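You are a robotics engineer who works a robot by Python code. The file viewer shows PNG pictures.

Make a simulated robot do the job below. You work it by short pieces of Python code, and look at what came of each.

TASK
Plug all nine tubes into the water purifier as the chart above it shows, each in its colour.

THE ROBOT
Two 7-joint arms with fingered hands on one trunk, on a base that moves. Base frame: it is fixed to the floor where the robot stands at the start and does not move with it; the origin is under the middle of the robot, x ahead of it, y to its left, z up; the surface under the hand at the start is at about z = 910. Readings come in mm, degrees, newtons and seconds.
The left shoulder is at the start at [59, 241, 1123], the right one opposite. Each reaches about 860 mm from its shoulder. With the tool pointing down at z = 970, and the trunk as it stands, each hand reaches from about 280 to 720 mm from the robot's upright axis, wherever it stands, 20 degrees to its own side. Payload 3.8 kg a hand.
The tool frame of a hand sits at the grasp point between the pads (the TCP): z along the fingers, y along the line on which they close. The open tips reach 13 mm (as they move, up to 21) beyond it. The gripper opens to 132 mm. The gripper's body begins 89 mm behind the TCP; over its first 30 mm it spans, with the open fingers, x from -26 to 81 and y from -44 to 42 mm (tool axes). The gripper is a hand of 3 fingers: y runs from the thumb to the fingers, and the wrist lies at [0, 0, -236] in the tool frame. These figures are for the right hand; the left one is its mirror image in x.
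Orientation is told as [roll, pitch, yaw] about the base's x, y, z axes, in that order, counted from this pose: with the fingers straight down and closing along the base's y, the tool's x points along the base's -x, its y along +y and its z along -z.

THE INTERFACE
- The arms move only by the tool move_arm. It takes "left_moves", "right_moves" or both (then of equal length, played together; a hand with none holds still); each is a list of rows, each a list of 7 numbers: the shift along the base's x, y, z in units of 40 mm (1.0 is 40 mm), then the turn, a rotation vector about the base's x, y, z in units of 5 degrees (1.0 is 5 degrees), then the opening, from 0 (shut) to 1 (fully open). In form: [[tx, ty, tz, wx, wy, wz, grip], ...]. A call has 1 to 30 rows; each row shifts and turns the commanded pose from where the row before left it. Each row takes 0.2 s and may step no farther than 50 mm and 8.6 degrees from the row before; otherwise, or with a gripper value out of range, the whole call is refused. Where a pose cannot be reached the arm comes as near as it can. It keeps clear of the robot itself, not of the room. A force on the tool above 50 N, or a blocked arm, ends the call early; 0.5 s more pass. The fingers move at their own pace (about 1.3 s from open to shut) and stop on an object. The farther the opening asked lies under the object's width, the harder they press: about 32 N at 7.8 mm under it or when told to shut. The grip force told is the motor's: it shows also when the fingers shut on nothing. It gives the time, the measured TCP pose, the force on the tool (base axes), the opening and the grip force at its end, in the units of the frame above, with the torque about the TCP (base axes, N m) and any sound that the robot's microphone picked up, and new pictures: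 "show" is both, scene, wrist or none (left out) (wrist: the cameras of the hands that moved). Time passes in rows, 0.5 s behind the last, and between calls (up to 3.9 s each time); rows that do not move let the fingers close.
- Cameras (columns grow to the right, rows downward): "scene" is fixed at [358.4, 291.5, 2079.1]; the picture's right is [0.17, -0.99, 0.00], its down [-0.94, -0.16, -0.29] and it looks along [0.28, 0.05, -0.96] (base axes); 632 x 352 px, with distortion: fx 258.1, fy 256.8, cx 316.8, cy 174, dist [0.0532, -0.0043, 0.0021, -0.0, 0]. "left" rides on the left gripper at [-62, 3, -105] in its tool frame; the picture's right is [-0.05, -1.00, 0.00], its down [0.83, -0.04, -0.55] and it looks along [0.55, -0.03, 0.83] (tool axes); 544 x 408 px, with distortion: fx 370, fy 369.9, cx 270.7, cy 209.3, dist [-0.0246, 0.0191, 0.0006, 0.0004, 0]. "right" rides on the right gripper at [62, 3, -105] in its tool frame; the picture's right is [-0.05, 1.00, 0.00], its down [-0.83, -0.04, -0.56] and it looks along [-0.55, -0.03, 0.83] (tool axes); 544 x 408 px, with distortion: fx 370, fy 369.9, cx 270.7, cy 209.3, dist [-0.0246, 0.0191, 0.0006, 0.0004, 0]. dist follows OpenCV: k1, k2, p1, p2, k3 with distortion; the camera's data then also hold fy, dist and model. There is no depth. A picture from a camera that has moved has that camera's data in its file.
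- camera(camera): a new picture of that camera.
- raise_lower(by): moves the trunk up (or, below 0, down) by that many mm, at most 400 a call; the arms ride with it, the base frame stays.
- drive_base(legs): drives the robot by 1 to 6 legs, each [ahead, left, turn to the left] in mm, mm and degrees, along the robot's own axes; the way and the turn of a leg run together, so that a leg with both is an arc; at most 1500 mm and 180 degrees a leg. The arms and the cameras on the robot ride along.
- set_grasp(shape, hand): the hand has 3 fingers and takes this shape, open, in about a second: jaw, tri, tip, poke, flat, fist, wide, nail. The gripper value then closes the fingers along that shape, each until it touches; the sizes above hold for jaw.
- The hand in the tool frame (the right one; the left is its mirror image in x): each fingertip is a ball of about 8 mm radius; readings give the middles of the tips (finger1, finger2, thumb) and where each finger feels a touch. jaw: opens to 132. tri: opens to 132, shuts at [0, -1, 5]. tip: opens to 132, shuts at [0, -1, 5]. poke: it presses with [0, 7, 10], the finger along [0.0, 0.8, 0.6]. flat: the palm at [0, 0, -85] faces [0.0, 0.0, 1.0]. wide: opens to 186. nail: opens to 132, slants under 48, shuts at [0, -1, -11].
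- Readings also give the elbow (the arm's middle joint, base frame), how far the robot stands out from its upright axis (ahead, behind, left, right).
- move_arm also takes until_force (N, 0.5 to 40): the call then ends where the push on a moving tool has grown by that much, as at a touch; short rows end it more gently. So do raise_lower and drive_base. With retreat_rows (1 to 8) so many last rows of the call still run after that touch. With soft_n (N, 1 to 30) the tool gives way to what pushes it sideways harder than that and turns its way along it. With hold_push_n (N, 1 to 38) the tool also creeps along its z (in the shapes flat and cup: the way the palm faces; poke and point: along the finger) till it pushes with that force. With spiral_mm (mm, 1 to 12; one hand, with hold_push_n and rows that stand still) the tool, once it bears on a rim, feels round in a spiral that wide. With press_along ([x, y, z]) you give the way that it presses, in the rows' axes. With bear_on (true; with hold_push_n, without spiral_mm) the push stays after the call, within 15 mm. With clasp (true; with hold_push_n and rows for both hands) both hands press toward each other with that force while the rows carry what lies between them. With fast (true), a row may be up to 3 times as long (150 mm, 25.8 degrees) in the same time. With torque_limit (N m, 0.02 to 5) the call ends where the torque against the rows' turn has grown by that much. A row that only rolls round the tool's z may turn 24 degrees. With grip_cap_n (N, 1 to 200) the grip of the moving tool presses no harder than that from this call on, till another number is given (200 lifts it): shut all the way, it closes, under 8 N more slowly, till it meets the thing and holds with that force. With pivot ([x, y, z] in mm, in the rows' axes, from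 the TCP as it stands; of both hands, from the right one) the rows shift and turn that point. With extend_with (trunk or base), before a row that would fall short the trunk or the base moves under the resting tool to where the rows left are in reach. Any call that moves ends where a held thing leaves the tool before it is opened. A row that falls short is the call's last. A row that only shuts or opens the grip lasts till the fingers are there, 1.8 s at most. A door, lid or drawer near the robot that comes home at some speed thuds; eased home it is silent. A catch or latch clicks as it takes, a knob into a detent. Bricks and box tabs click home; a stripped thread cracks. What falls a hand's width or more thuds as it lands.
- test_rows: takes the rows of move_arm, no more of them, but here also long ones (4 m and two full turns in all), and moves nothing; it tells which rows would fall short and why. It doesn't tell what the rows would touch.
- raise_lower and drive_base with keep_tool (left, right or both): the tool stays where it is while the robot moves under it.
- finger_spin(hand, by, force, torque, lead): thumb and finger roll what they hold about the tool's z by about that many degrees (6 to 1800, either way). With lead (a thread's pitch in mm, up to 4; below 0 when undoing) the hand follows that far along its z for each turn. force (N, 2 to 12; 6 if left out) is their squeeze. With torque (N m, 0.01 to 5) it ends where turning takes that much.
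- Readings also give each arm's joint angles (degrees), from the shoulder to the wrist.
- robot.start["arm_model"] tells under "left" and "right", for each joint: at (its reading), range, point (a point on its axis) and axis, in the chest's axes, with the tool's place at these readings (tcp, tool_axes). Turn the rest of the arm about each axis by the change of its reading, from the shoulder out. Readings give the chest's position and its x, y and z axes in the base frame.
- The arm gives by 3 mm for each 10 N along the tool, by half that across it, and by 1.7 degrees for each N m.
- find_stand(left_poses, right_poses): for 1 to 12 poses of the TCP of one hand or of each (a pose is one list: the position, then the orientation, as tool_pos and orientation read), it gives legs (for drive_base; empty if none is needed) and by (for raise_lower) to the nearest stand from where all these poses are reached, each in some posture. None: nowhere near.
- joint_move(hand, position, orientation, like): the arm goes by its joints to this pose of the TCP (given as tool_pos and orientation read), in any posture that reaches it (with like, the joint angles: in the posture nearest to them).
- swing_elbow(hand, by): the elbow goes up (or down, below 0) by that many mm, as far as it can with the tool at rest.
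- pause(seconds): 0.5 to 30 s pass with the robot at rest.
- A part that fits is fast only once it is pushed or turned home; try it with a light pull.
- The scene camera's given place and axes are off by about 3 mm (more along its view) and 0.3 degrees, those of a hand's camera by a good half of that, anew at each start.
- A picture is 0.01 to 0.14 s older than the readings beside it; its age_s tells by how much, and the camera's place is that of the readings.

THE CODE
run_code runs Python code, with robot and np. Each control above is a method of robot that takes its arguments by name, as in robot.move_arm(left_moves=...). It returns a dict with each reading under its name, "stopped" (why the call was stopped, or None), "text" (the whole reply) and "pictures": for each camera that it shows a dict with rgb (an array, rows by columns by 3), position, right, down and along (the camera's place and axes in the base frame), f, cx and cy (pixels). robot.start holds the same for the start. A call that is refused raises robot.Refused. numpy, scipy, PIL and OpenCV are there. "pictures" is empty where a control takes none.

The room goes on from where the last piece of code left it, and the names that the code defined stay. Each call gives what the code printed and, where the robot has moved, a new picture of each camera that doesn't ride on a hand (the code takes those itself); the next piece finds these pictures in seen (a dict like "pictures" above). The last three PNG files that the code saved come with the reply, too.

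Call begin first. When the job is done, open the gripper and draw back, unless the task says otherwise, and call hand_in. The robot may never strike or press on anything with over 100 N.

Request:
begin()

```text
The code runs in /workdir/runs/start0.
t: 0.0
left_tool_pos: [343.4, 335.9, 986.4]
left_orientation: [0.0, 0.0, 0.0]
left_force: [0.1, 0.2, -0.6]
left_ft_torque: [0.0, 0.01, 0.01]
left_gripper_width: 131.9
left_gripper_force: 0.1
left_shape: jaw
left_fingertips: [[-12.7, 74.4, 4.9], [11.6, 74.2, 5.6], [0.0, -75.0, 3.7]]
left_joint angles: [50.3, 103.1, -14.3, 130.0, -71.1, 92.8, -39.8]
left_elbow: [129.3, 546.8, 1200.3]
right_tool_pos: [506.4, 16.3, 987.4]
right_orientation: [0.0, 0.0, 0.0]
right_force: [0.3, 0.3, 1.0]
right_ft_torque: [0.03, -0.03, 0.0]
right_gripper_width: 132.0
right_gripper_force: 0.0
right_shape: jaw
right_fingertips: [[12.1, 74.3, 4.9], [-11.9, 73.9, 5.1], [-0.1, -75.3, 4.2]]
right_joint angles: [107.4, 30.5, -58.5, 80.5, 87.9, -104.9, -17.4]
right_elbow: [392.3, -248.9, 1149.4]
trunk travel left (down, up): [-425.0, 57.0]
robot x, y, heading: [-1.0, -4.1, -0.1]
stands out: [552.0, 280.0, 620.0, 319.0]
chest position: [23.5, -0.0, 1128.4]
chest axes: [[0.9395, 0.0, -0.3425], [0.0, 1.0, 0.0], [0.3425, 0.0, 0.9395]]
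at 0 s; pictures: scene
```

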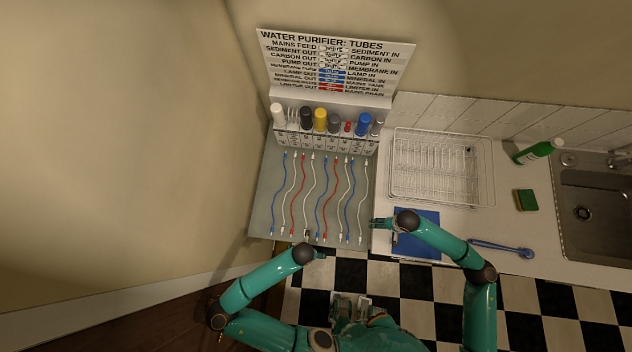

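```python
from PIL import Image
import numpy as np, cv2
print(robot.start.keys())
print(robot.start['arm_model'])
def save(p,name,scale=1,crop=None):
    im=Image.fromarray(p['rgb'])
    if crop: im=im.crop(crop)
    if scale!=1: im=im.resize((int(im.width*scale),int(im.height*scale)),Image.LANCZOS)
    im.save(name)
s=robot.camera(camera='scene')
print(s.keys())
ps=s['pictures']['scene']; print({k:v for k,v in ps.items() if k!='rgb'})
save(ps,'scene.png',5,(230,20,430,260))
for h in ['left','right']:
    p=robot.camera(camera=h)['pictures'][h]
    print({k:v for k,v in p.items() if k!='rgb'})
    save(p,h+'.png',2)
```

```text
dict_keys(['stopped', 'text', 't', 'left_tool_pos', 'left_orientation', 'left_force', 'left_ft_torque', 'left_gripper_width', 'left_gripper_force', 'left_shape', 'left_fingertips', 'left_joint angles', 'left_elbow', 'right_tool_pos', 'right_orientation', 'right_force', 'right_ft_torque', 'right_gripper_width', 'right_gripper_force', 'right_shape', 'right_fingertips', 'right_joint angles', 'right_elbow', 'trunk travel left (down, up)', 'robot x, y, heading', 'stands out', 'chest position', 'chest axes', 'pictures', 'arm_model'])
{'left': {'at': [50.3, 103.07, -14.34, 130.03, -71.1, 92.77, -39.76], 'range': [[-66.0, 170.0], [-23.0, 147.0], [-147.0, 147.0], [2.0, 144.0], [-164.0, 164.0], [-115.0, 115.0], [-172.0, 172.0]], 'point': [[20.0, 173.9, 0.0], [35.7, 240.7, 7.0], [41.0, 334.2, 31.3], [77.4, 546.7, 104.4], [149.7, 491.8, 145.9], [267.8, 336.5, 199.4], [286.7, 336.5, 147.7]], 'axis': [[0.0, -0.9553, -0.2955], [0.6387, -0.2274, 0.7351], [-0.0552, -0.9664, -0.251], [0.5854, 0.1723, -0.7922], [-0.5838, 0.7676, -0.2644], [0.7218, 0.6398, 0.2637], [-0.343, -0.0002, 0.9393]], 'slides': [False, False, False, False, False, False, False], 'tcp': [348.9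, 336.5, -22.6], 'tool_axes': [[-0.9393, -0.0003, -0.343], [-0.0003, 1.0, 0.0001], [0.343, 0.0002, -0.9393]]}, 'right': {'at': [107.42, 30.48, -58.54, 80.49, 87.89, -104.86, -17.37], 'range': [[-66.0, 170.0], [-23.0, 147.0], [-147.0, 147.0], [2.0, 144.0], [-164.0, 164.0], [-115.0, 115.0], [-172.0, 172.0]], 'point': [[20.0, -173.9, 0.0], [39.5, -235.1, 25.3], [129.3, -248.0, 58.8], [339.8, -249.8, 145.4], [384.2, -170.6, 186.5], [421.4, 16.1, 255.2], [440.3, 16.1, 203.6]], 'axis': [[0.0, -0.9553, 0.2955], [0.2993, -0.282, -0.9115], [0.9286, -0.1335, 0.3462], [-0.3698, -0.2553, 0.8933], [0.1839, 0.9224, 0.3398], [0.8965, -0.2991, 0.3268], [0.3425, -0.0002, -0.9395]], 'slides': [False, False, False, False, False, False, False], 'tcp': [502.4, 16.1, 33.2], 'tool_axes': [[-0.9395, 0.0006, -0.3425], [0.0007, 1.0, 0.0001], [0.3425, -0.0002, -0.9395]]}}
dict_keys(['stopped', 'text', 'taken', 'pictures'])
{'position': array([ 358.4,  291.5, 2079.1]), 'right': array([ 0.1719, -0.9851,  0.    ]), 'down': array([-0.9441, -0.1647, -0.2855]), 'along': array([ 0.2812,  0.0491, -0.9584]), 'f': 258.1, 'cx': 316.8, 'cy': 174.0, 'fy': 256.8, 'dist': array([ 0.0532, -0.0043,  0.0021, -0.    ,  0.    ]), 'model': 'radial', 'age_s': 0.125}
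{'position': array([ 404. ,  339.8, 1092.4]), 'right': array([ 5.250e-02, -9.986e-01, -9.000e-04]), 'down': array([-0.8308, -0.0442,  0.5547]), 'along': array([-0.5541, -0.0284, -0.832 ]), 'f': 370.0, 'cx': 270.7, 'cy': 209.3, 'fy': 369.9, 'dist': array([-0.0246,  0.0191,  0.0006,  0.0004,  0.    ]), 'model': 'radial', 'age_s': 0.127}
{'position': array([ 444.9,   19.1, 1094.2]), 'right': array([5.440e-02, 9.985e-01, 2.000e-04]), 'down': array([ 0.8307, -0.0453,  0.5548]), 'along': array([ 0.554 , -0.03  , -0.8319]), 'f': 370.0, 'cx': 270.7, 'cy': 209.3, 'fy': 369.9, 'dist': array([-0.0246,  0.0191,  0.0006,  0.0004,  0.    ]), 'model': 'radial', 'age_s': 0.129}
at 0 s; pictures: scene.png, left.png, right.png
```

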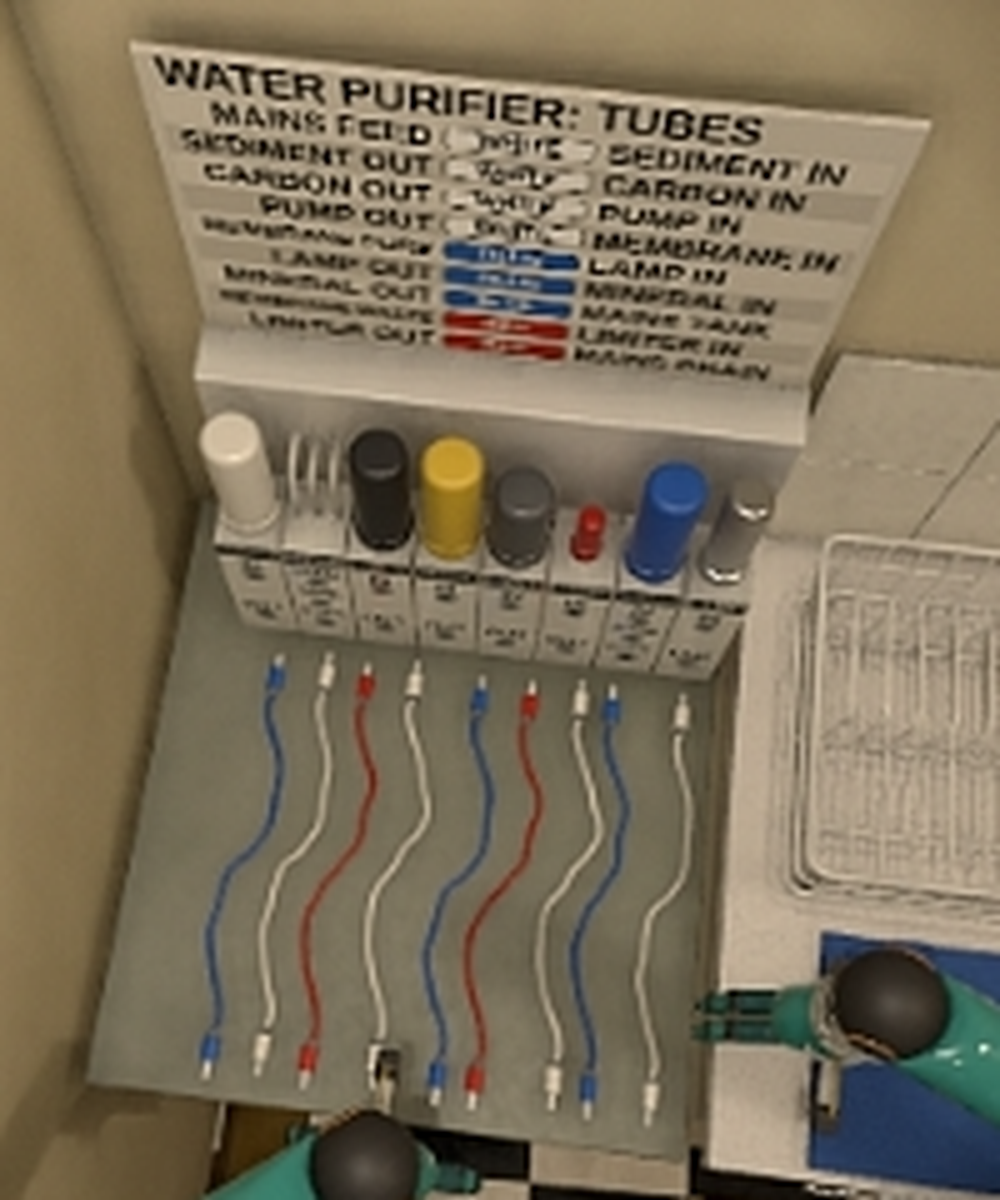

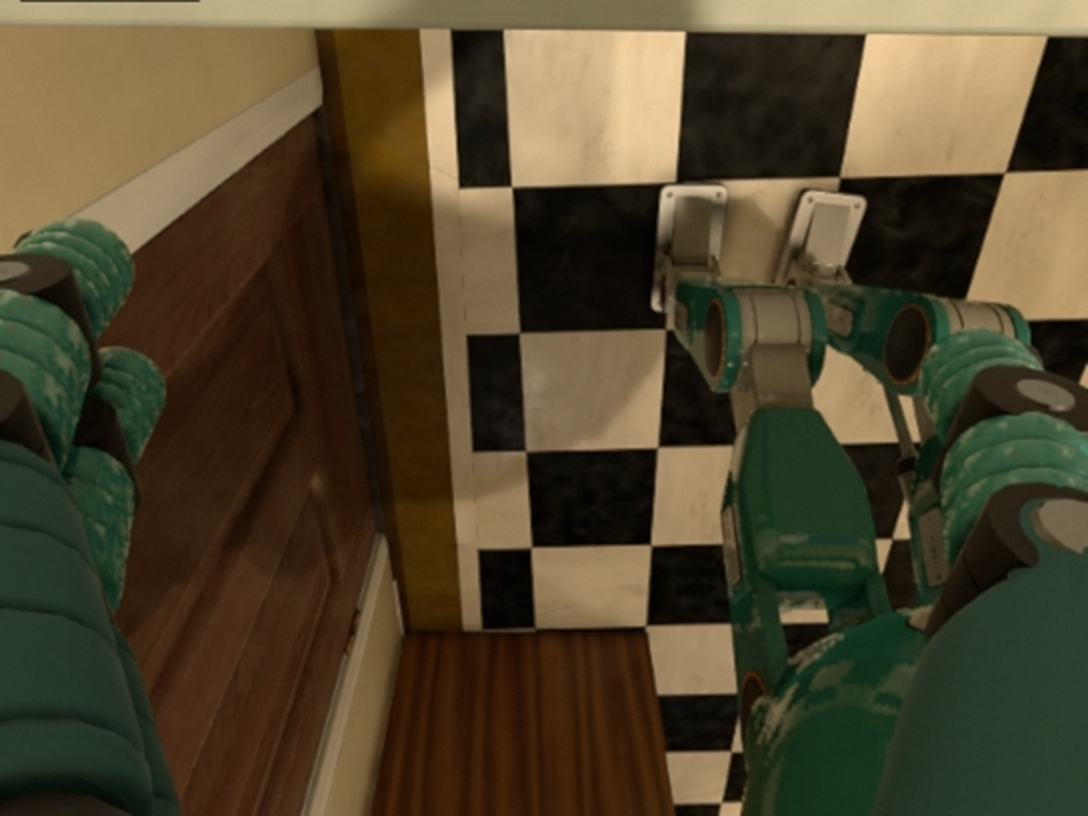

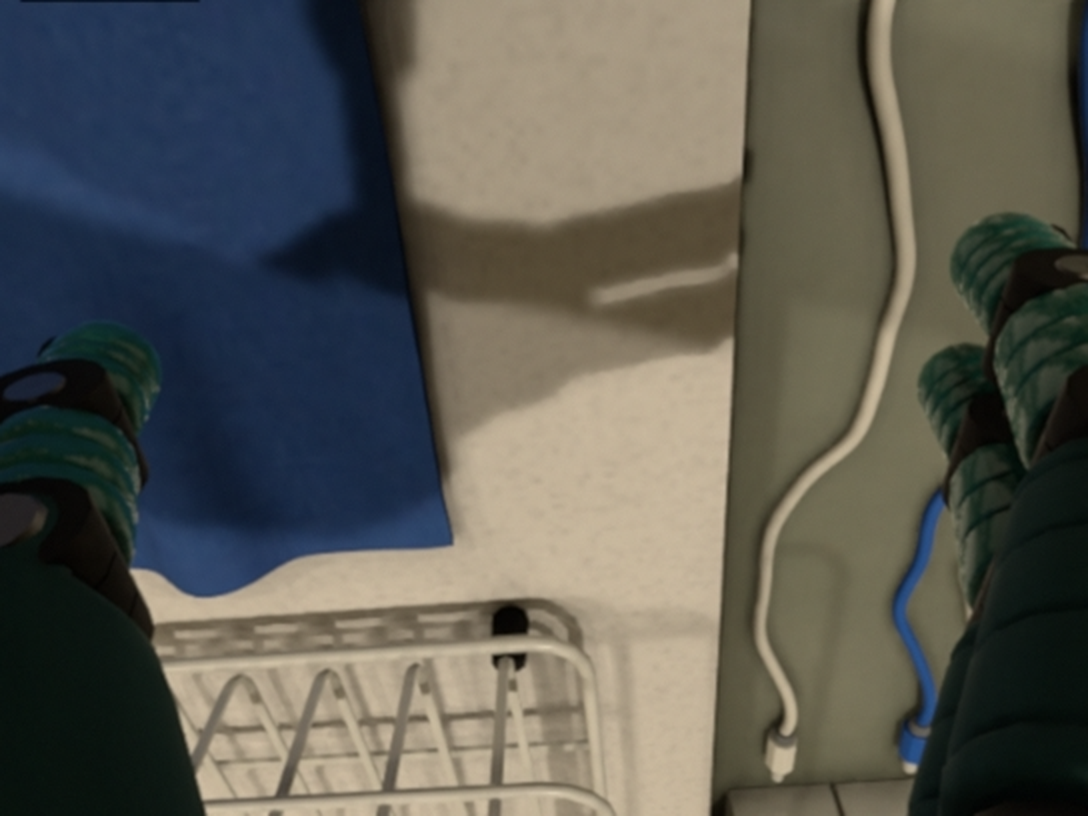

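```python
from scipy.spatial.transform import Rotation as Rot
import time
R0=np.diag([-1.,1,-1])
def ori2R(o): return Rot.from_euler('xyz',o,degrees=True).as_matrix()@R0
def R2ori(R): return Rot.from_matrix(R@R0.T).as_euler('xyz',degrees=True)
def Kd(p): return np.array([[p['f'],0,p['cx']],[0,p.get('fy',p['f']),p['cy']],[0,0,1.]]),np.array(p['dist'],float)
def camR(p):
    M=np.array([p['right'],p['down'],p['along']]).T
    u,s,vt=np.linalg.svd(M); return u@vt
def ray(p,u,v):
    K,d=Kd(p)
    xy=cv2.undistortPoints(np.array([[[u,v]]],float),K,d)[0,0]
    r=camR(p)@np.array([xy[0],xy[1],1.]); return r/np.linalg.norm(r)
def onplane(p,u,v,val,ax=2):
    r=ray(p,u,v); o=np.array(p['position']); return o+r*(val-o[ax])/r[ax]
def proj(p,P):
    K,d=Kd(p); P=np.atleast_2d(np.array(P,float))
    Q=(P-np.array(p['position']))@camR(p)
    uv,_=cv2.projectPoints(Q,np.zeros(3),np.zeros(3),K,d); return uv[:,0,:]
def triang(obs):
    A=np.zeros((3,3));b=np.zeros(3)
    for p,u,v in obs:
        r=ray(p,u,v);M=np.eye(3)-np.outer(r,r);A+=M;b+=M@np.array(p['position'])
    X=np.linalg.solve(A,b)
    return X,[np.round(proj(p,X)[0]-[u,v],1) for p,u,v in obs]
np.set_printoptions(precision=1,suppress=True,linewidth=160)
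pr=robot.camera(camera='right')['pictures']['right']
def sc(u,v): return 230+(u+.5)/5-.5,20+(v+.5)/5-.5
print(triang([(ps,*sc(682,715)),(pr,782/2,752/2)]))
print(triang([(ps,*sc(613,712)),(pr,913/2,743/2)]))
print(triang([(ps,*sc(710,682)),(pr,727/2,790/2)]))
for n,(u,v) in dict(matNL=(88,1085),matNR=(690,1155),baseL=(240,630),baseR=(710,682),b1=(277,675),b1n=(210,1050),w9n=(651,1095)).items():
    print(n,[onplane(ps,*sc(u,v),z) for z in (910,850)])
```

```text
(array([813. , 125. , 869.4]), [array([-0.2,  0.1]), array([-1. ,  0.6])])
(array([804.3, 191.5, 871.5]), [array([ 0., -0.]), array([ 0.1, -0.1])])
(array([854.3, 100.8, 865.5]), [array([-0.2,  0. ]), array([-0.6,  0.3])])
matNL [array([366.5, 602. , 910. ]), array([366.9, 618. , 850. ])]
matNR [array([398.3,  76.2, 910. ]), array([400.4,  65.2, 850. ])]
baseL [array([811.9, 564.8, 910. ]), array([835.1, 578.9, 850. ])]
baseR [array([836.5, 107.1, 910. ]), array([861. ,  97.6, 850. ])]
b1 [array([771.9, 519.6, 910. ]), array([793.2, 531.3, 850. ])]
b1n [array([413.4, 503.9, 910. ]), array([416.3, 514.8, 850. ])]
w9n [array([442.1, 115.2, 910. ]), array([446.4, 106.2, 850. ])]
at 0 s; pictures: none, as the robot has not moved
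```

```python
print('wall',onplane(ps,0,322,0),onplane(ps,240,272,0))
S=dict(robot.start)
G={'left':1.0,'right':1.0}
def upd(r):
    for k,v in r.items():
        if k!='pictures': S[k]=v
    return r
def pos(h): return np.array(S[h+'_tool_pos'],float)
def rot(h): return ori2R(S[h+'_orientation'])
def mkrows(h,P=None,R=None,g=None,step=30,astep=6,n=None,P0=None,Rs=None):
    P0=pos(h) if P0 is None else np.array(P0,float); Rs=rot(h) if Rs is None else Rs
    P=P0 if P is None else np.array(P,float)
    if R is None: R=Rs
    elif np.shape(R)==(3,): R=ori2R(R)
    g=G[h] if g is None else g
    d=P-P0; w=Rot.from_matrix(R@Rs.T).as_rotvec(degrees=True)
    if n is None: n=int(max(1,np.ceil(np.linalg.norm(d)/step),np.ceil(np.linalg.norm(w)/astep)))
    return [[*(d/n/40),*(w/n/5),g] for _ in range(n)]
def st(h):
    print(h,'pos',pos(h),'ori',np.array(S[h+'_orientation']),'F',np.array(S[h+'_force']),'w',S[h+'_gripper_width'],'gf',S[h+'_gripper_force'],'stop',S['stopped'])
def run(h,rows,quiet=False,**kw):
    rows=[[float(x) for x in r] for r in rows]
    for i in range(0,len(rows),30):
        r=upd(robot.move_arm(**{h+'_moves':rows[i:i+30]},**kw))
        G[h]=rows[i:i+30][-1][6]
        if r['stopped']: break
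    if not quiet: st(h)
    return r
def goto(h,P=None,R=None,g=None,step=30,astep=6,n=None,quiet=False,**kw):
    return run(h,mkrows(h,P,R,g,step,astep,n),quiet,**kw)
def test(h,P=None,R=None):
    rows=[[float(x) for x in r] for r in mkrows(h,P,R,step=45,astep=8)]
    return robot.test_rows(**{h+'_moves':rows})['text']
def cam(h): return robot.camera(camera=h)['pictures'][h]
print(test('right',[560,100,1100],[0,-10,0]))
print(test('right',[680,200,1020],[0,-25,0]))
```

```text
wall [-423.8 2323.6    0. ] [115.9 830.7   0. ]
every row is in reach
right fingertips at the last pose, as now bent (base frame): [[549.0, 174.0, 1093.0], [573.0, 174.0, 1097.0], [561.0, 25.0, 1096.0]]
right hand would fall short: row 5, 6 (row 5: the arm is stretched; short by 34.0 mm and 3.0 degrees; no clear posture reaches the last pose from here; it does with the base 71.0 mm ahead and 71.0 to the left; it does with the tool turned by [19.0, -21.0, 9.0] degrees about the base axes; with extend_with the robot looks for a place from which the rows are in reach)
right fingertips at the last pose, as now bent (base frame): [[671.0, 274.0, 1010.0], [693.0, 274.0, 1020.0], [682.0, 125.0, 1016.0]]
at 0 s; pictures: scene
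```

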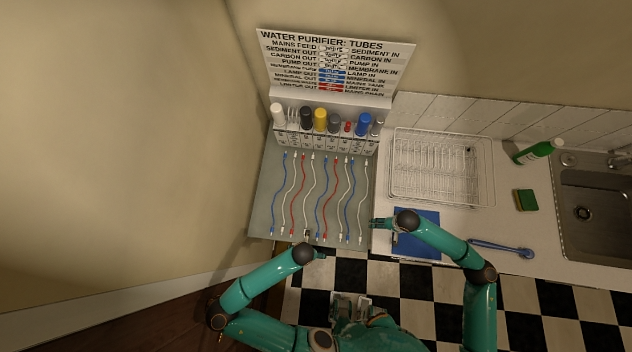

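```python
pl=cam('left')
for u,v in [(325,100),(385,540),(405,630),(465,630),(420,30),(660,185),(865,195)]:
    print((u,v),onplane(pl,u/2,v/2,0))
print('edge',onplane(pl,10,13,865),onplane(pl,530,17,865))
for y in (130,330,550):
  for h in ('left','right'):
    for o in ([0,-45,0],):
        r=robot.find_stand(**{h+'_poses':[[820,y,900]+o,[820,y,980]+o]})
        print(h,y,o,r['text'])
```

```text
(325, 100) [190.7 629.9   0. ]
(385, 540) [-630.9  599.1    0. ]
(405, 630) [-897.3  572.8    0. ]
(465, 630) [-889.9  440.9    0. ]
(420, 30) [284.3 495.1   0. ]
(660, 185) [ 97.9 150.3   0. ]
(865, 195) [ 100.3 -155.5    0. ]
edge [374.5 481.9 865. ] [387.5 196.1 865. ]
left 130 [0, -45, 0] legs: [[150.0, -75.0, 0.0]]
by: 0.0
right 130 [0, -45, 0] legs: [[75.0, 150.0, 0.0], [0.0, 0.0, 15.0]]
by: 0.0
left 330 [0, -45, 0] legs: [[150.0, -75.0, 0.0]]
by: 0.0
right 330 [0, -45, 0] legs: [[150.0, 300.0, 0.0]]
by: -100.0
left 550 [0, -45, 0] legs: [[75.0, 150.0, 0.0], [0.0, 0.0, -15.0]]
by: 0.0
right 550 [0, -45, 0] legs: [[75.0, 225.0, 0.0], [0.0, 0.0, 60.0]]
by: -100.0
at 0 s; pictures: scene
```

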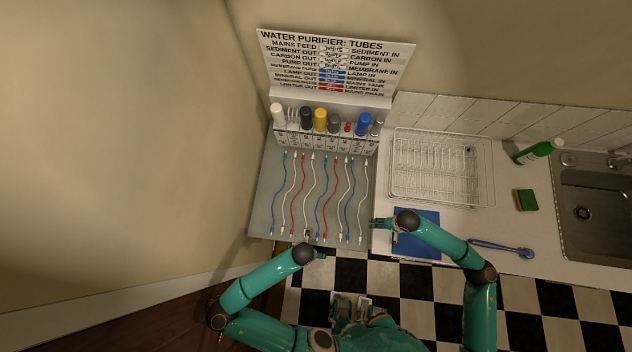

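```python
def el(h): print('  elbow',S[h+'_elbow'],'joints',S[h+'_joint angles'],'out',S['stands out'],'chest',S['chest position'],S['robot x, y, heading'])
print(test('left',[600,330,1000],[0,-70,0]))
goto('left',[390,320,990],[0,-8,0]); el('left')
goto('left',[440,310,990],[0,-20,0]); el('left')
```

```text
every row is in reach
left fingertips at the last pose, as now bent (base frame): [[608.0, 404.0, 1010.0], [600.0, 404.0, 988.0], [603.0, 255.0, 1000.0]]
left pos [389.1 321.7 991.7] ori [-0.2 -7.7  0.1] F [-0.6  0.6  0.8] w 131.9 gf 0.0 stop None
  elbow [167.5, 543.2, 1163.2] joints [58.1, 93.6, -17.5, 128.6, -80.9, 96.2, -35.8] out [552.0, 280.0, 610.0, 319.0] chest [23.5, -0.0, 1128.4] [-1.0, -4.1, -0.1]
left pos [440.4 308.8 989.6] ori [  0.  -20.3   0. ] F [ 0.  -0.6  0.4] w 131.9 gf 0.1 stop None
  elbow [183.1, 538.6, 1143.8] joints [59.0, 89.4, -19.2, 129.9, -94.6, 90.9, -33.5] out [552.0, 280.0, 608.0, 319.0] chest [23.6, -0.0, 1128.3] [-1.0, -4.1, -0.1]
at 2 s; pictures: scene
```

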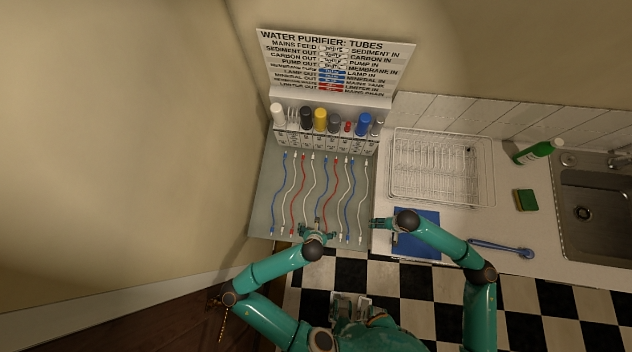

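```python
goto('left',[520,310,1000],[0,-40,0]); el('left')
goto('left',[600,310,1010],[0,-65,0]); el('left')
goto('left',[660,320,1000],[0,-85,0]); el('left')
p1=cam('left'); save(p1,'a.png',2)
```

```text
left pos [520.6 310.9 999. ] ori [  0.5 -40.2  -0.2] F [-0.2 -0.4  0.1] w 131.9 gf 0.0 stop None
  elbow [186.8, 539.1, 1122.4] joints [55.1, 86.3, -20.0, 129.0, -116.6, 78.6, -32.7] out [552.0, 280.0, 608.0, 319.0] chest [23.5, -0.0, 1128.4] [-1.0, -4.1, -0.1]
left pos [ 599.5  310.  1011.2] ori [ -0.7 -65.    0.6] F [-0.2 -0.3  0. ] w 131.9 gf 0.1 stop None
  elbow [191.3, 531.3, 1062.8] joints [47.3, 77.4, -21.6, 126.0, -151.8, 62.9, -26.1] out [621.0, 280.0, 605.0, 319.0] chest [23.6, -0.0, 1128.4] [-1.0, -4.1, -0.1]
left pos [ 626.3  313.6 1005.5] ori [ -0.6 -73.4   0.5] F [0.1 0.5 0. ] w 131.9 gf 0.1 stop None
  elbow [184.9, 492.2, 963.2] joints [38.9, 58.7, -9.2, 121.5, -163.9, 59.8, -40.9] out [646.0, 280.0, 573.0, 319.0] chest [23.5, -0.0, 1128.5] [-1.0, -4.1, -0.1]
at 5 s; pictures: scene, a.png
```

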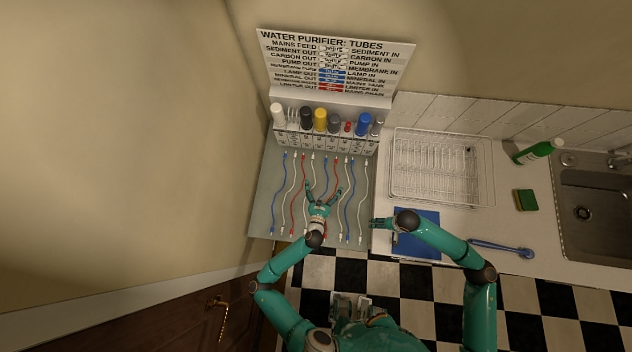

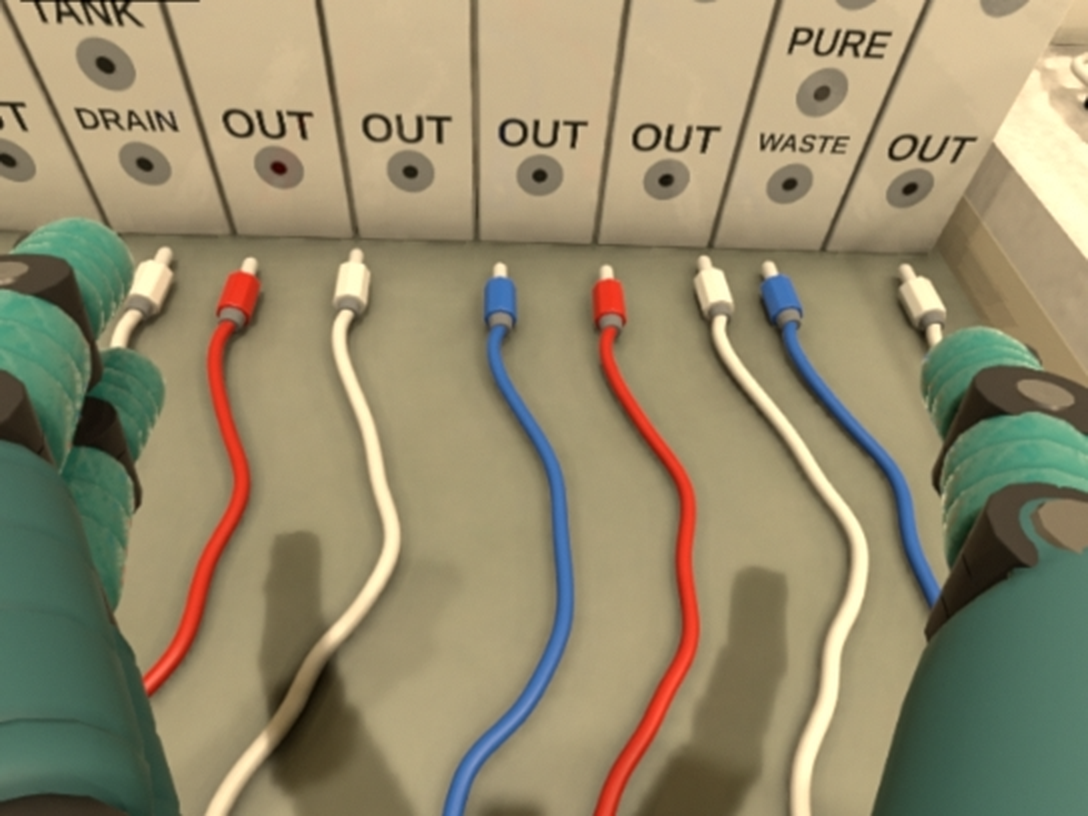

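```python
print(S['text'])
print(test('left',[640,310,1100],[0,-75,0]))
goto('left',[640,310,1100],[0,-75,0]); el('left')
p2=cam('left'); save(p2,'a.png',2)
```

```text
t: 5.5
left_tool_pos: [626.3, 313.6, 1005.5]
left_orientation: [-0.6, -73.4, 0.5]
left_force: [0.1, 0.5, 0.0]
left_ft_torque: [0.0, 0.0, -0.01]
left_gripper_width: 131.9
left_gripper_force: 0.1
left_shape: jaw
left_fingertips: [[-12.7, 74.4, 4.9], [11.6, 74.2, 5.6], [0.0, -75.0, 3.7]]
left_joint angles: [38.9, 58.7, -9.2, 121.5, -163.9, 59.8, -40.9]
left_elbow: [184.9, 492.2, 963.2]
left hand out of reach, approached as far as the arm can: row 2 (row 2: joint 5 at its end (1 is at the shoulder); short by 5.0 mm and 2.0 degrees)
right_tool_pos: [507.1, 17.2, 987.4]
right_orientation: [0.0, -0.1, 0.0]
right_force: [-0.9, -0.6, 0.5]
right_ft_torque: [-0.03, 0.0, 0.0]
right_gripper_width: 132.0
right_gripper_force: 0.0
right_shape: jaw
right_fingertips: [[12.1, 74.3, 4.9], [-11.9, 73.9, 5.1], [-0.1, -75.3, 4.2]]
right_joint angles: [107.4, 30.5, -58.5, 80.5, 87.9, -104.9, -17.4]
right_elbow: [391.7, -250.8, 1148.5]
left joints allow a turn about the tool's z of: [130.0, -250.0]
trunk travel left (down, up): [-425.0, 57.0]
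robot x, y, heading: [-1.0, -4.1, -0.1]
stands out: [646.0, 280.0, 573.0, 319.0]
chest position: [23.5, -0.0, 1128.5]
chest axes: [[0.9397, 0.0, -0.3421], [0.0, 1.0, 0.0], [0.3421, 0.0, 0.9397]]
every row is in reach
left fingertips at the last pose, as now bent (base frame): [[647.0, 384.0, 1111.0], [640.0, 384.0, 1088.0], [643.0, 235.0, 1099.0]]
left pos [ 637.9  310.2 1100.6] ori [  0.5 -74.5  -0.5] F [-0.1  0.9  0.6] w 131.9 gf 0.0 stop None
  elbow [227.6, 495.0, 1013.6] joints [51.7, 63.6, -8.0, 120.2, -153.2, 67.8, -43.4] out [658.0, 280.0, 575.0, 319.0] chest [23.6, -0.2, 1128.5] [-1.0, -4.1, -0.1]
at 7 s; pictures: scene, a.png
```

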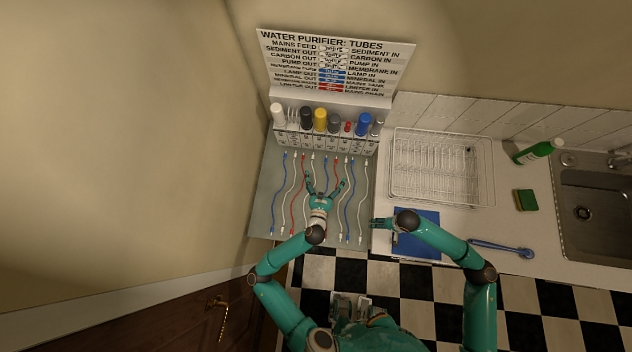

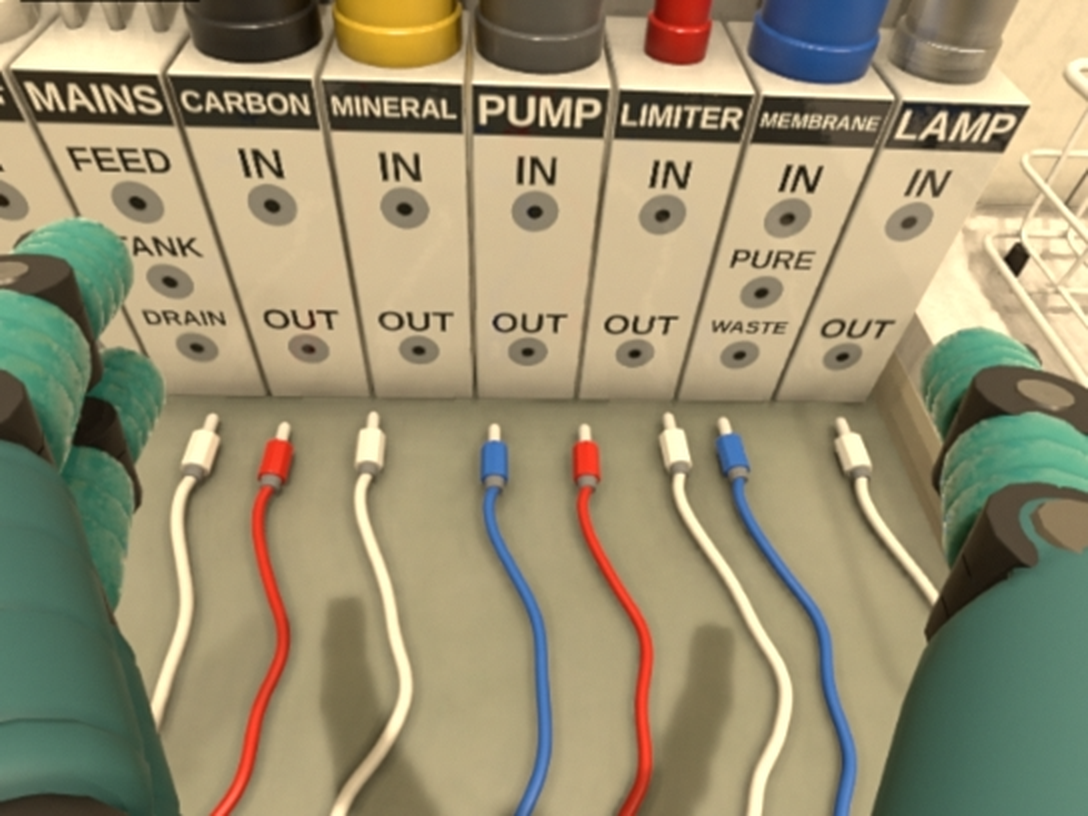

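```python
def h2(u,v): return (u+.5)/2-.5,(v+.5)/2-.5
pairs=dict(tank=((105,64),(170,282)),drain=((145,164),(197,347)),cout=((279,168),(308,349)),mout=((410,172),(419,350)),pout=((540,175),(528,352)),lout=((666,180),(635,353)),waste=((790,184),(740,355)),pure=((822,92),(761,293)),lamp=((910,188),(842,356)),
 tipb=((500,264),(494,425)),tipr=((606,266),(585,425)),baseM=((477,241),(476,398)),baseR=((930,251),(866,402)))
for k,(a,b) in pairs.items(): print(k,triang([(p1,*h2(*a)),(p2,*h2(*b))]))
print(test('left',[600,310,1350],[0,-110,0]))
print(test('left',[600,310,1400],[0,-100,0]))
for u,v in [(133,42),(930,122),(200,325),(810,385)]:
    print(onplane(ps,*sc(u,v),960,0))
```

```text
tank (array([843. , 492. , 947.9]), [array([ 1.2, -0.1]), array([-1. ,  0.2])])
drain (array([844.8, 493.1, 901.4]), [array([ 1. , -0.1]), array([-0.8,  0.2])])
cout (array([847. , 432.9, 901.3]), [array([ 0.7, -0. ]), array([-0.6,  0.1])])
mout (array([851.3, 372.9, 899.9]), [array([1.1, 0. ]), array([-0.9,  0. ])])
pout (array([851.9, 312.1, 901.5]), [array([0.9, 0.1]), array([-0.8, -0.1])])
lout (array([857.7, 251.5, 898.9]), [array([1. , 0.2]), array([-0.8, -0.2])])
waste (array([859.2, 191.1, 899.6]), [array([0.9, 0.2]), array([-0.7, -0.2])])
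pure (array([857.8, 191.9, 946.2]), [array([0.9, 0.2]), array([-0.7, -0.2])])
lamp (array([862.7, 130.7, 899.2]), [array([0.7, 0.2]), array([-0.6, -0.2])])
tipb (array([824.4, 329.4, 869.9]), [array([0.7, 0. ]), array([-0.6, -0. ])])
tipr (array([828.1, 278. , 868.9]), [array([1. , 0.2]), array([-0.9, -0.1])])
baseM (array([851. , 342. , 862.6]), [array([1., 0.]), array([-0.9, -0. ])])
baseR (array([860. , 104.6, 864.5]), [array([1.3, 0.4]), array([-1.1, -0.4])])
left hand would fall short: row 5, 6 (row 5: joint 5 at its end (1 is at the shoulder); short by 20.0 mm and 3.0 degrees; another posture of the arm reaches the last pose; with extend_with the robot looks for a place from which the rows are in reach)
left fingertips at the last pose, as now bent (base frame): [[601.0, 384.0, 1363.0], [610.0, 384.0, 1341.0], [605.0, 235.0, 1352.0]]
every row is in reach
left fingertips at the last pose, as now bent (base frame): [[603.0, 384.0, 1413.0], [608.0, 384.0, 1389.0], [605.0, 235.0, 1401.0]]
[ 960.   579.6 1455.4]
[ 960.   115.1 1477.4]
[ 960.   588.8 1182.6]
[ 960.   110.2 1222.9]
at 7 s; pictures: scene
```

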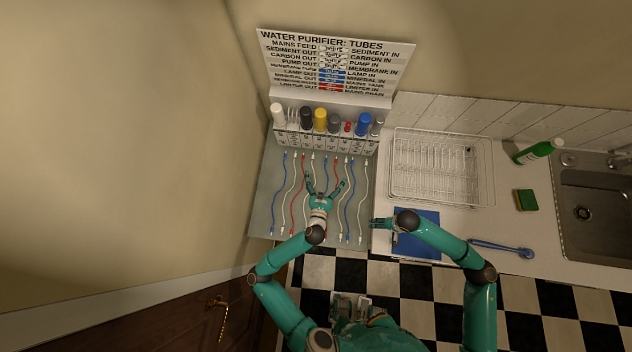

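```python
goto('left',[630,310,1270],[0,-80,0]); el('left')
p3=cam('left'); save(p3,'a.png',2)
goto('left',[630,330,1420],[0,-100,0]); el('left')
p4=cam('left'); save(p4,'b.png',2)
```

```text
left pos [ 628.9  309.7 1270.5] ori [  1.6 -80.2  -1.4] F [ 0.1 -0.4  0.2] w 131.9 gf 0.1 stop None
  elbow [275.0, 486.3, 1103.6] joints [74.3, 68.8, -6.9, 114.8, -141.0, 77.9, -48.7] out [646.0, 280.0, 566.0, 319.0] chest [23.2, -0.4, 1128.7] [-1.0, -4.1, -0.1]
left pos [ 632.4  331.8 1418. ] ori [-178.9  -79.7  178.6] F [-0.3  0.   0.6] w 131.9 gf 0.0 stop None
  elbow [289.4, 472.0, 1134.0] joints [83.9, 67.8, -5.2, 105.4, -148.1, 64.6, -53.5] out [649.0, 280.0, 552.0, 319.0] chest [23.2, -0.8, 1128.6] [-1.0, -4.1, -0.1]
at 10 s; pictures: scene, a.png, b.png
```

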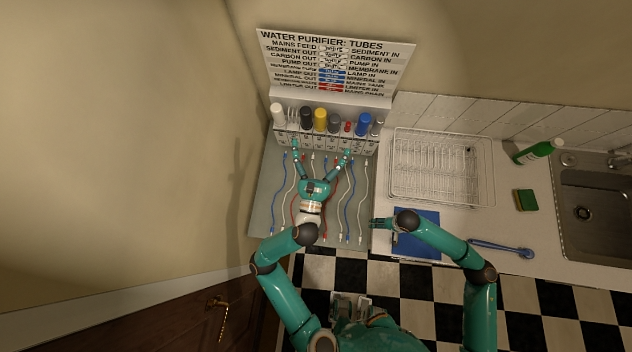

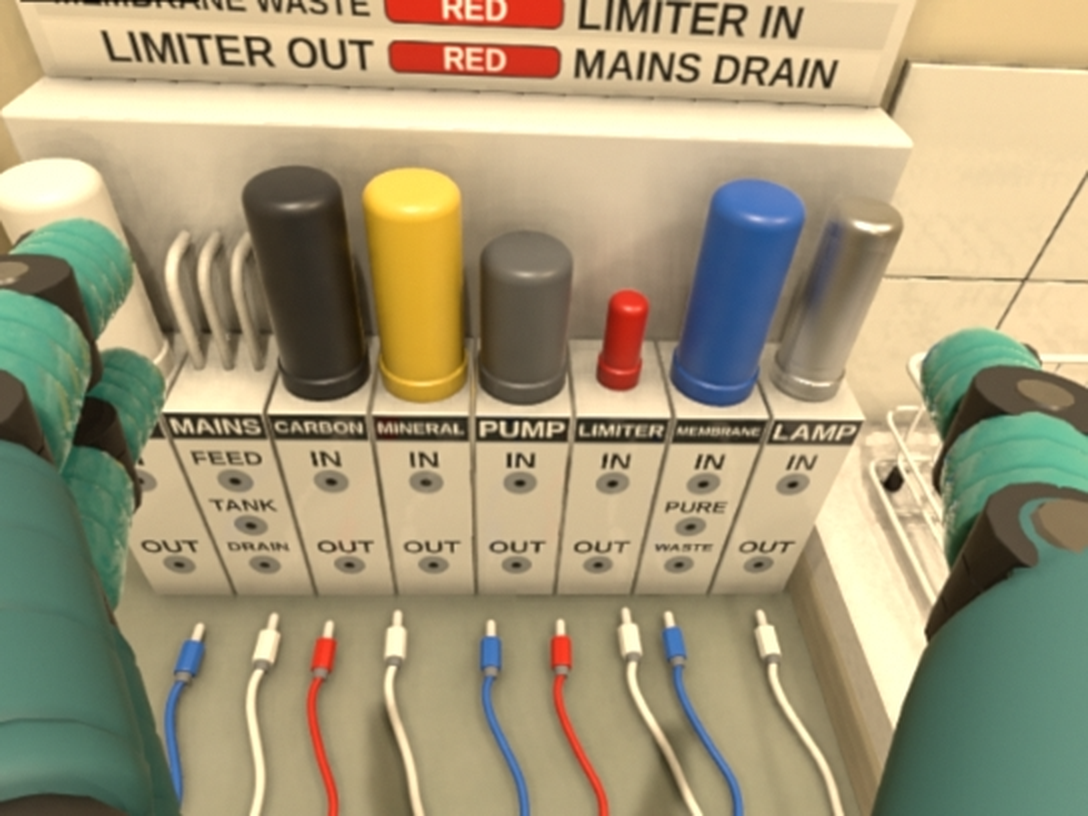

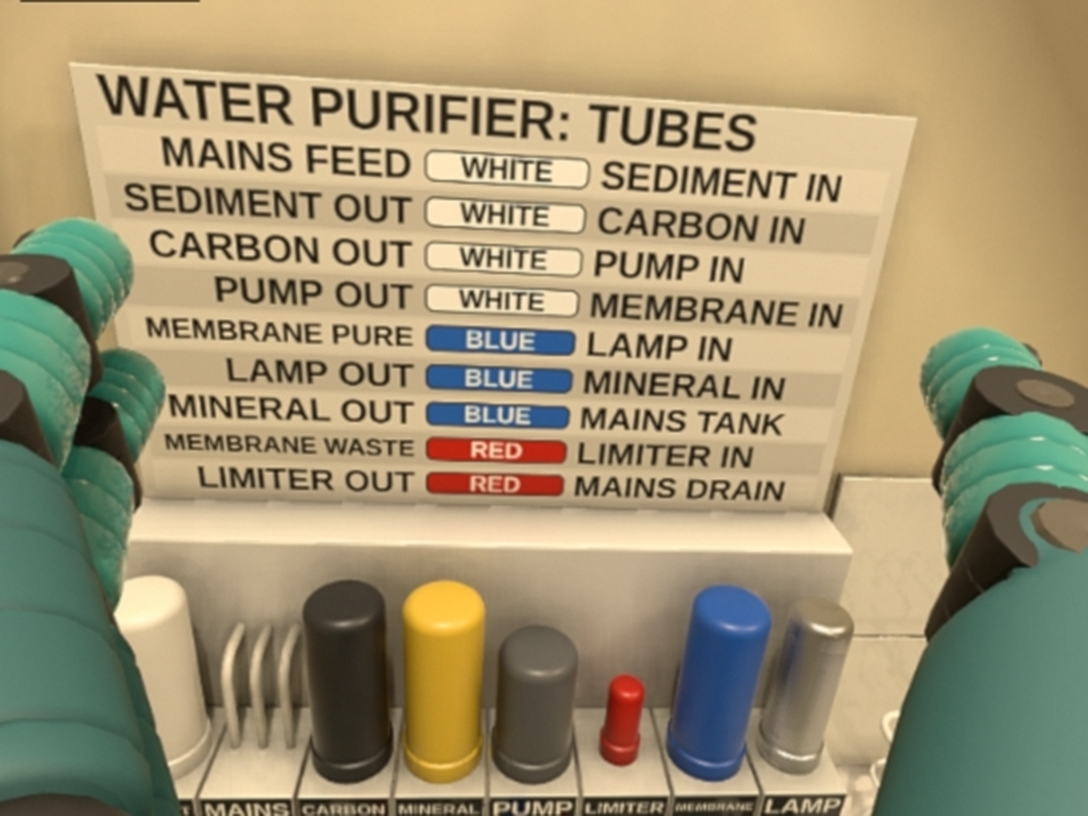

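```python
AM=robot.start['arm_model']
def fk(h,q,chest=None,axes=None):
    m=AM[h]; chest=np.array(S['chest position'] if chest is None else chest,float); A=np.array(S['chest axes'] if axes is None else axes,float).T
    R=np.eye(3);t=np.zeros(3);pts=[];axs=[]
    for i in range(7):
        a=np.array(m['axis'][i]);a=a/np.linalg.norm(a);p=np.array(m['point'][i])
        pts.append(chest+A@(R@p+t));axs.append(A@R@a)
        Ri=Rot.from_rotvec(a*np.radians(q[i]-m['at'][i])).as_matrix()
        t=R@(p-Ri@p)+t;R=R@Ri
    T=chest+A@(R@np.array(m['tcp'])+t); Rt=A@R@np.array(m['tool_axes']).T
    return T,Rt,np.array(pts),np.array(axs)
T,Rt,pts,_=fk('left',S['left_joint angles']); print(T,pos('left'),Rot.from_matrix(Rt@rot('left').T).as_rotvec(degrees=True),pts[3],S['left_elbow'])
sp=seen['scene']
save(sp,'a.png',4,(150,180,420,352))
for y in (590,640): print('handle',onplane(sp,213,302,y,1),onplane(sp,222,338,y,1))
for z in (910,1020): print('rack',onplane(sp,388,197,z),onplane(sp,394,128,z),onplane(sp,495,206,z))
tp={'1T':((139,202),(235,481)),'2T':((272,205),(331,482)),'3T':((405,209),(426,482)),'4T':((535,212),(520,483)),'5T':((662,215),(612,484)),'6T':((787,218),(703,484)),'7T':((909,221),(792,485)),
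'1B':((197,347),(265,565)),'2B':((308,349),(349,565)),'4B':((528,352),(516,565)),'7B':((842,356),(759,565)),'1M':((170,282),(250,525)),'6M':((761,293),(689,526))}
for k,(a,b) in tp.items(): print(k,triang([(p2,*h2(*a)),(p3,*h2(*b))]))
```

```text
[ 631.6  330.2 1418.5] [ 632.4  331.8 1418. ] [-0.1 -0.   0.1] [ 290.5  471.  1135.3] [289.4, 472.0, 1134.0]
handle [ 152.4  590.  1160.2] [ -6.6 590.  944.7]
handle [ 117.9  640.  1006.3] [-67.7 640.  754.7]
rack [648.9  11.  910. ] [1003.5   15.1  910. ] [ 691.8 -455.8  910. ]
rack [ 621.5   37.4 1020. ] [ 942.8   41.1 1020. ] [ 660.4 -385.5 1020. ]
1T (array([848.4, 494.2, 989.8]), [array([-0.9,  0.3]), array([ 0.7, -0.3])])
2T (array([849.9, 433.3, 990.5]), [array([-0.8,  0.2]), array([ 0.6, -0.2])])
3T (array([854.6, 373. , 988.5]), [array([-1. ,  0.1]), array([ 0.8, -0.1])])
4T (array([855.4, 312.1, 989.8]), [array([-1.1, -0.1]), array([0.8, 0.1])])
5T (array([855.6, 252.3, 991.6]), [array([-1.2, -0.3]), array([0.9, 0.2])])
6T (array([857.7, 192.4, 992.3]), [array([-1.3, -0.4]), array([0.9, 0.4])])
7T (array([857.7, 134. , 994.2]), [array([-1.2, -0.6]), array([0.9, 0.5])])
1B (array([849.8, 495.6, 896.5]), [array([-0.3,  0.1]), array([ 0.2, -0.1])])
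2B (array([854.1, 435.7, 894.2]), [array([-0.5,  0.1]), array([ 0.4, -0.1])])
4B (array([858.2, 312.5, 895.5]), [array([-1.1, -0.1]), array([0.9, 0.1])])
7B (array([860.8, 132.2, 901.3]), [array([-0.8, -0.4]), array([0.6, 0.4])])
1M (array([851.6, 496.9, 940.6]), [array([-0.5,  0.2]), array([ 0.4, -0.2])])
6M (array([860.3, 192. , 944.6]), [array([-1.6, -0.6]), array([1.2, 0.5])])
at 10 s; pictures: a.png
```

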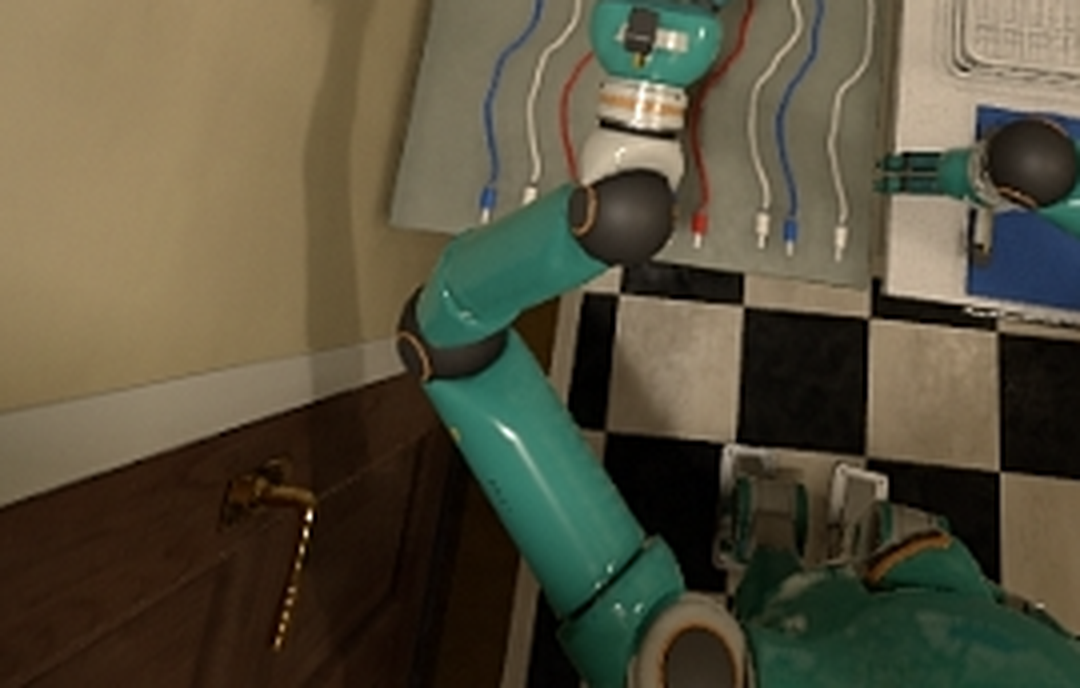

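```python
goto('left',[600,300,1200],[0,-60,0]); el('left')
ims=[]
for shp in ['jaw','tri','tip','nail']:
    upd(robot.set_grasp(shape=shp,hand='left')); G['left']=1
    for g in (0.3,0.1):
        run('left',[[0,0,0,0,0,0,g]],quiet=True)
        print(shp,g,S['left_gripper_width'],S['left_fingertips'])
        ims.append(cam('left')['rgb'])
Image.fromarray(np.vstack([np.hstack(ims[0::2]),np.hstack(ims[1::2])])).save('a.png')
```

```text
left pos [ 601.3  298.5 1202.5] ori [  0.4 -59.9  -0.4] F [0.  0.7 0.5] w 131.9 gf 0.0 stop None
  elbow [278.6, 484.6, 1119.5] joints [78.3, 69.6, -10.8, 114.4, -126.9, 93.6, -47.5] out [623.0, 280.0, 562.0, 319.0] chest [23.0, 0.1, 1127.3] [-1.0, -4.1, -0.1]
jaw 0.3 37.7 [[-11.4, 26.9, 5.6], [12.3, 27.2, 5.4], [0.1, -29.1, 4.0]]
jaw 0.1 12.9 [[-11.4, 14.0, 4.9], [12.2, 14.6, 4.9], [-0.1, -15.0, 3.6]]
tri 0.3 35.7 [[-12.5, 24.9, 4.7], [12.2, 25.3, 5.3], [-0.1, -25.9, 3.8]]
tri 0.1 13.5 [[-12.2, 12.7, 4.2], [12.2, 13.2, 4.7], [0.0, -12.7, 2.7]]
tip 0.3 39.6 [[-12.0, 26.9, 4.9], [11.8, 25.7, 5.1], [-0.1, -27.9, 3.1]]
tip 0.1 11.6 [[-11.0, 14.0, 5.0], [12.6, 13.9, 5.3], [-0.7, -14.2, 4.0]]
nail 0.3 39.7 [[-12.0, 26.4, -11.3], [11.7, 26.6, -10.8], [0.2, -30.6, -12.5]]
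nail 0.1 13.8 [[-11.1, 13.7, -11.0], [12.0, 15.5, -10.9], [-0.2, -15.6, -12.9]]
at 31 s; pictures: scene
```

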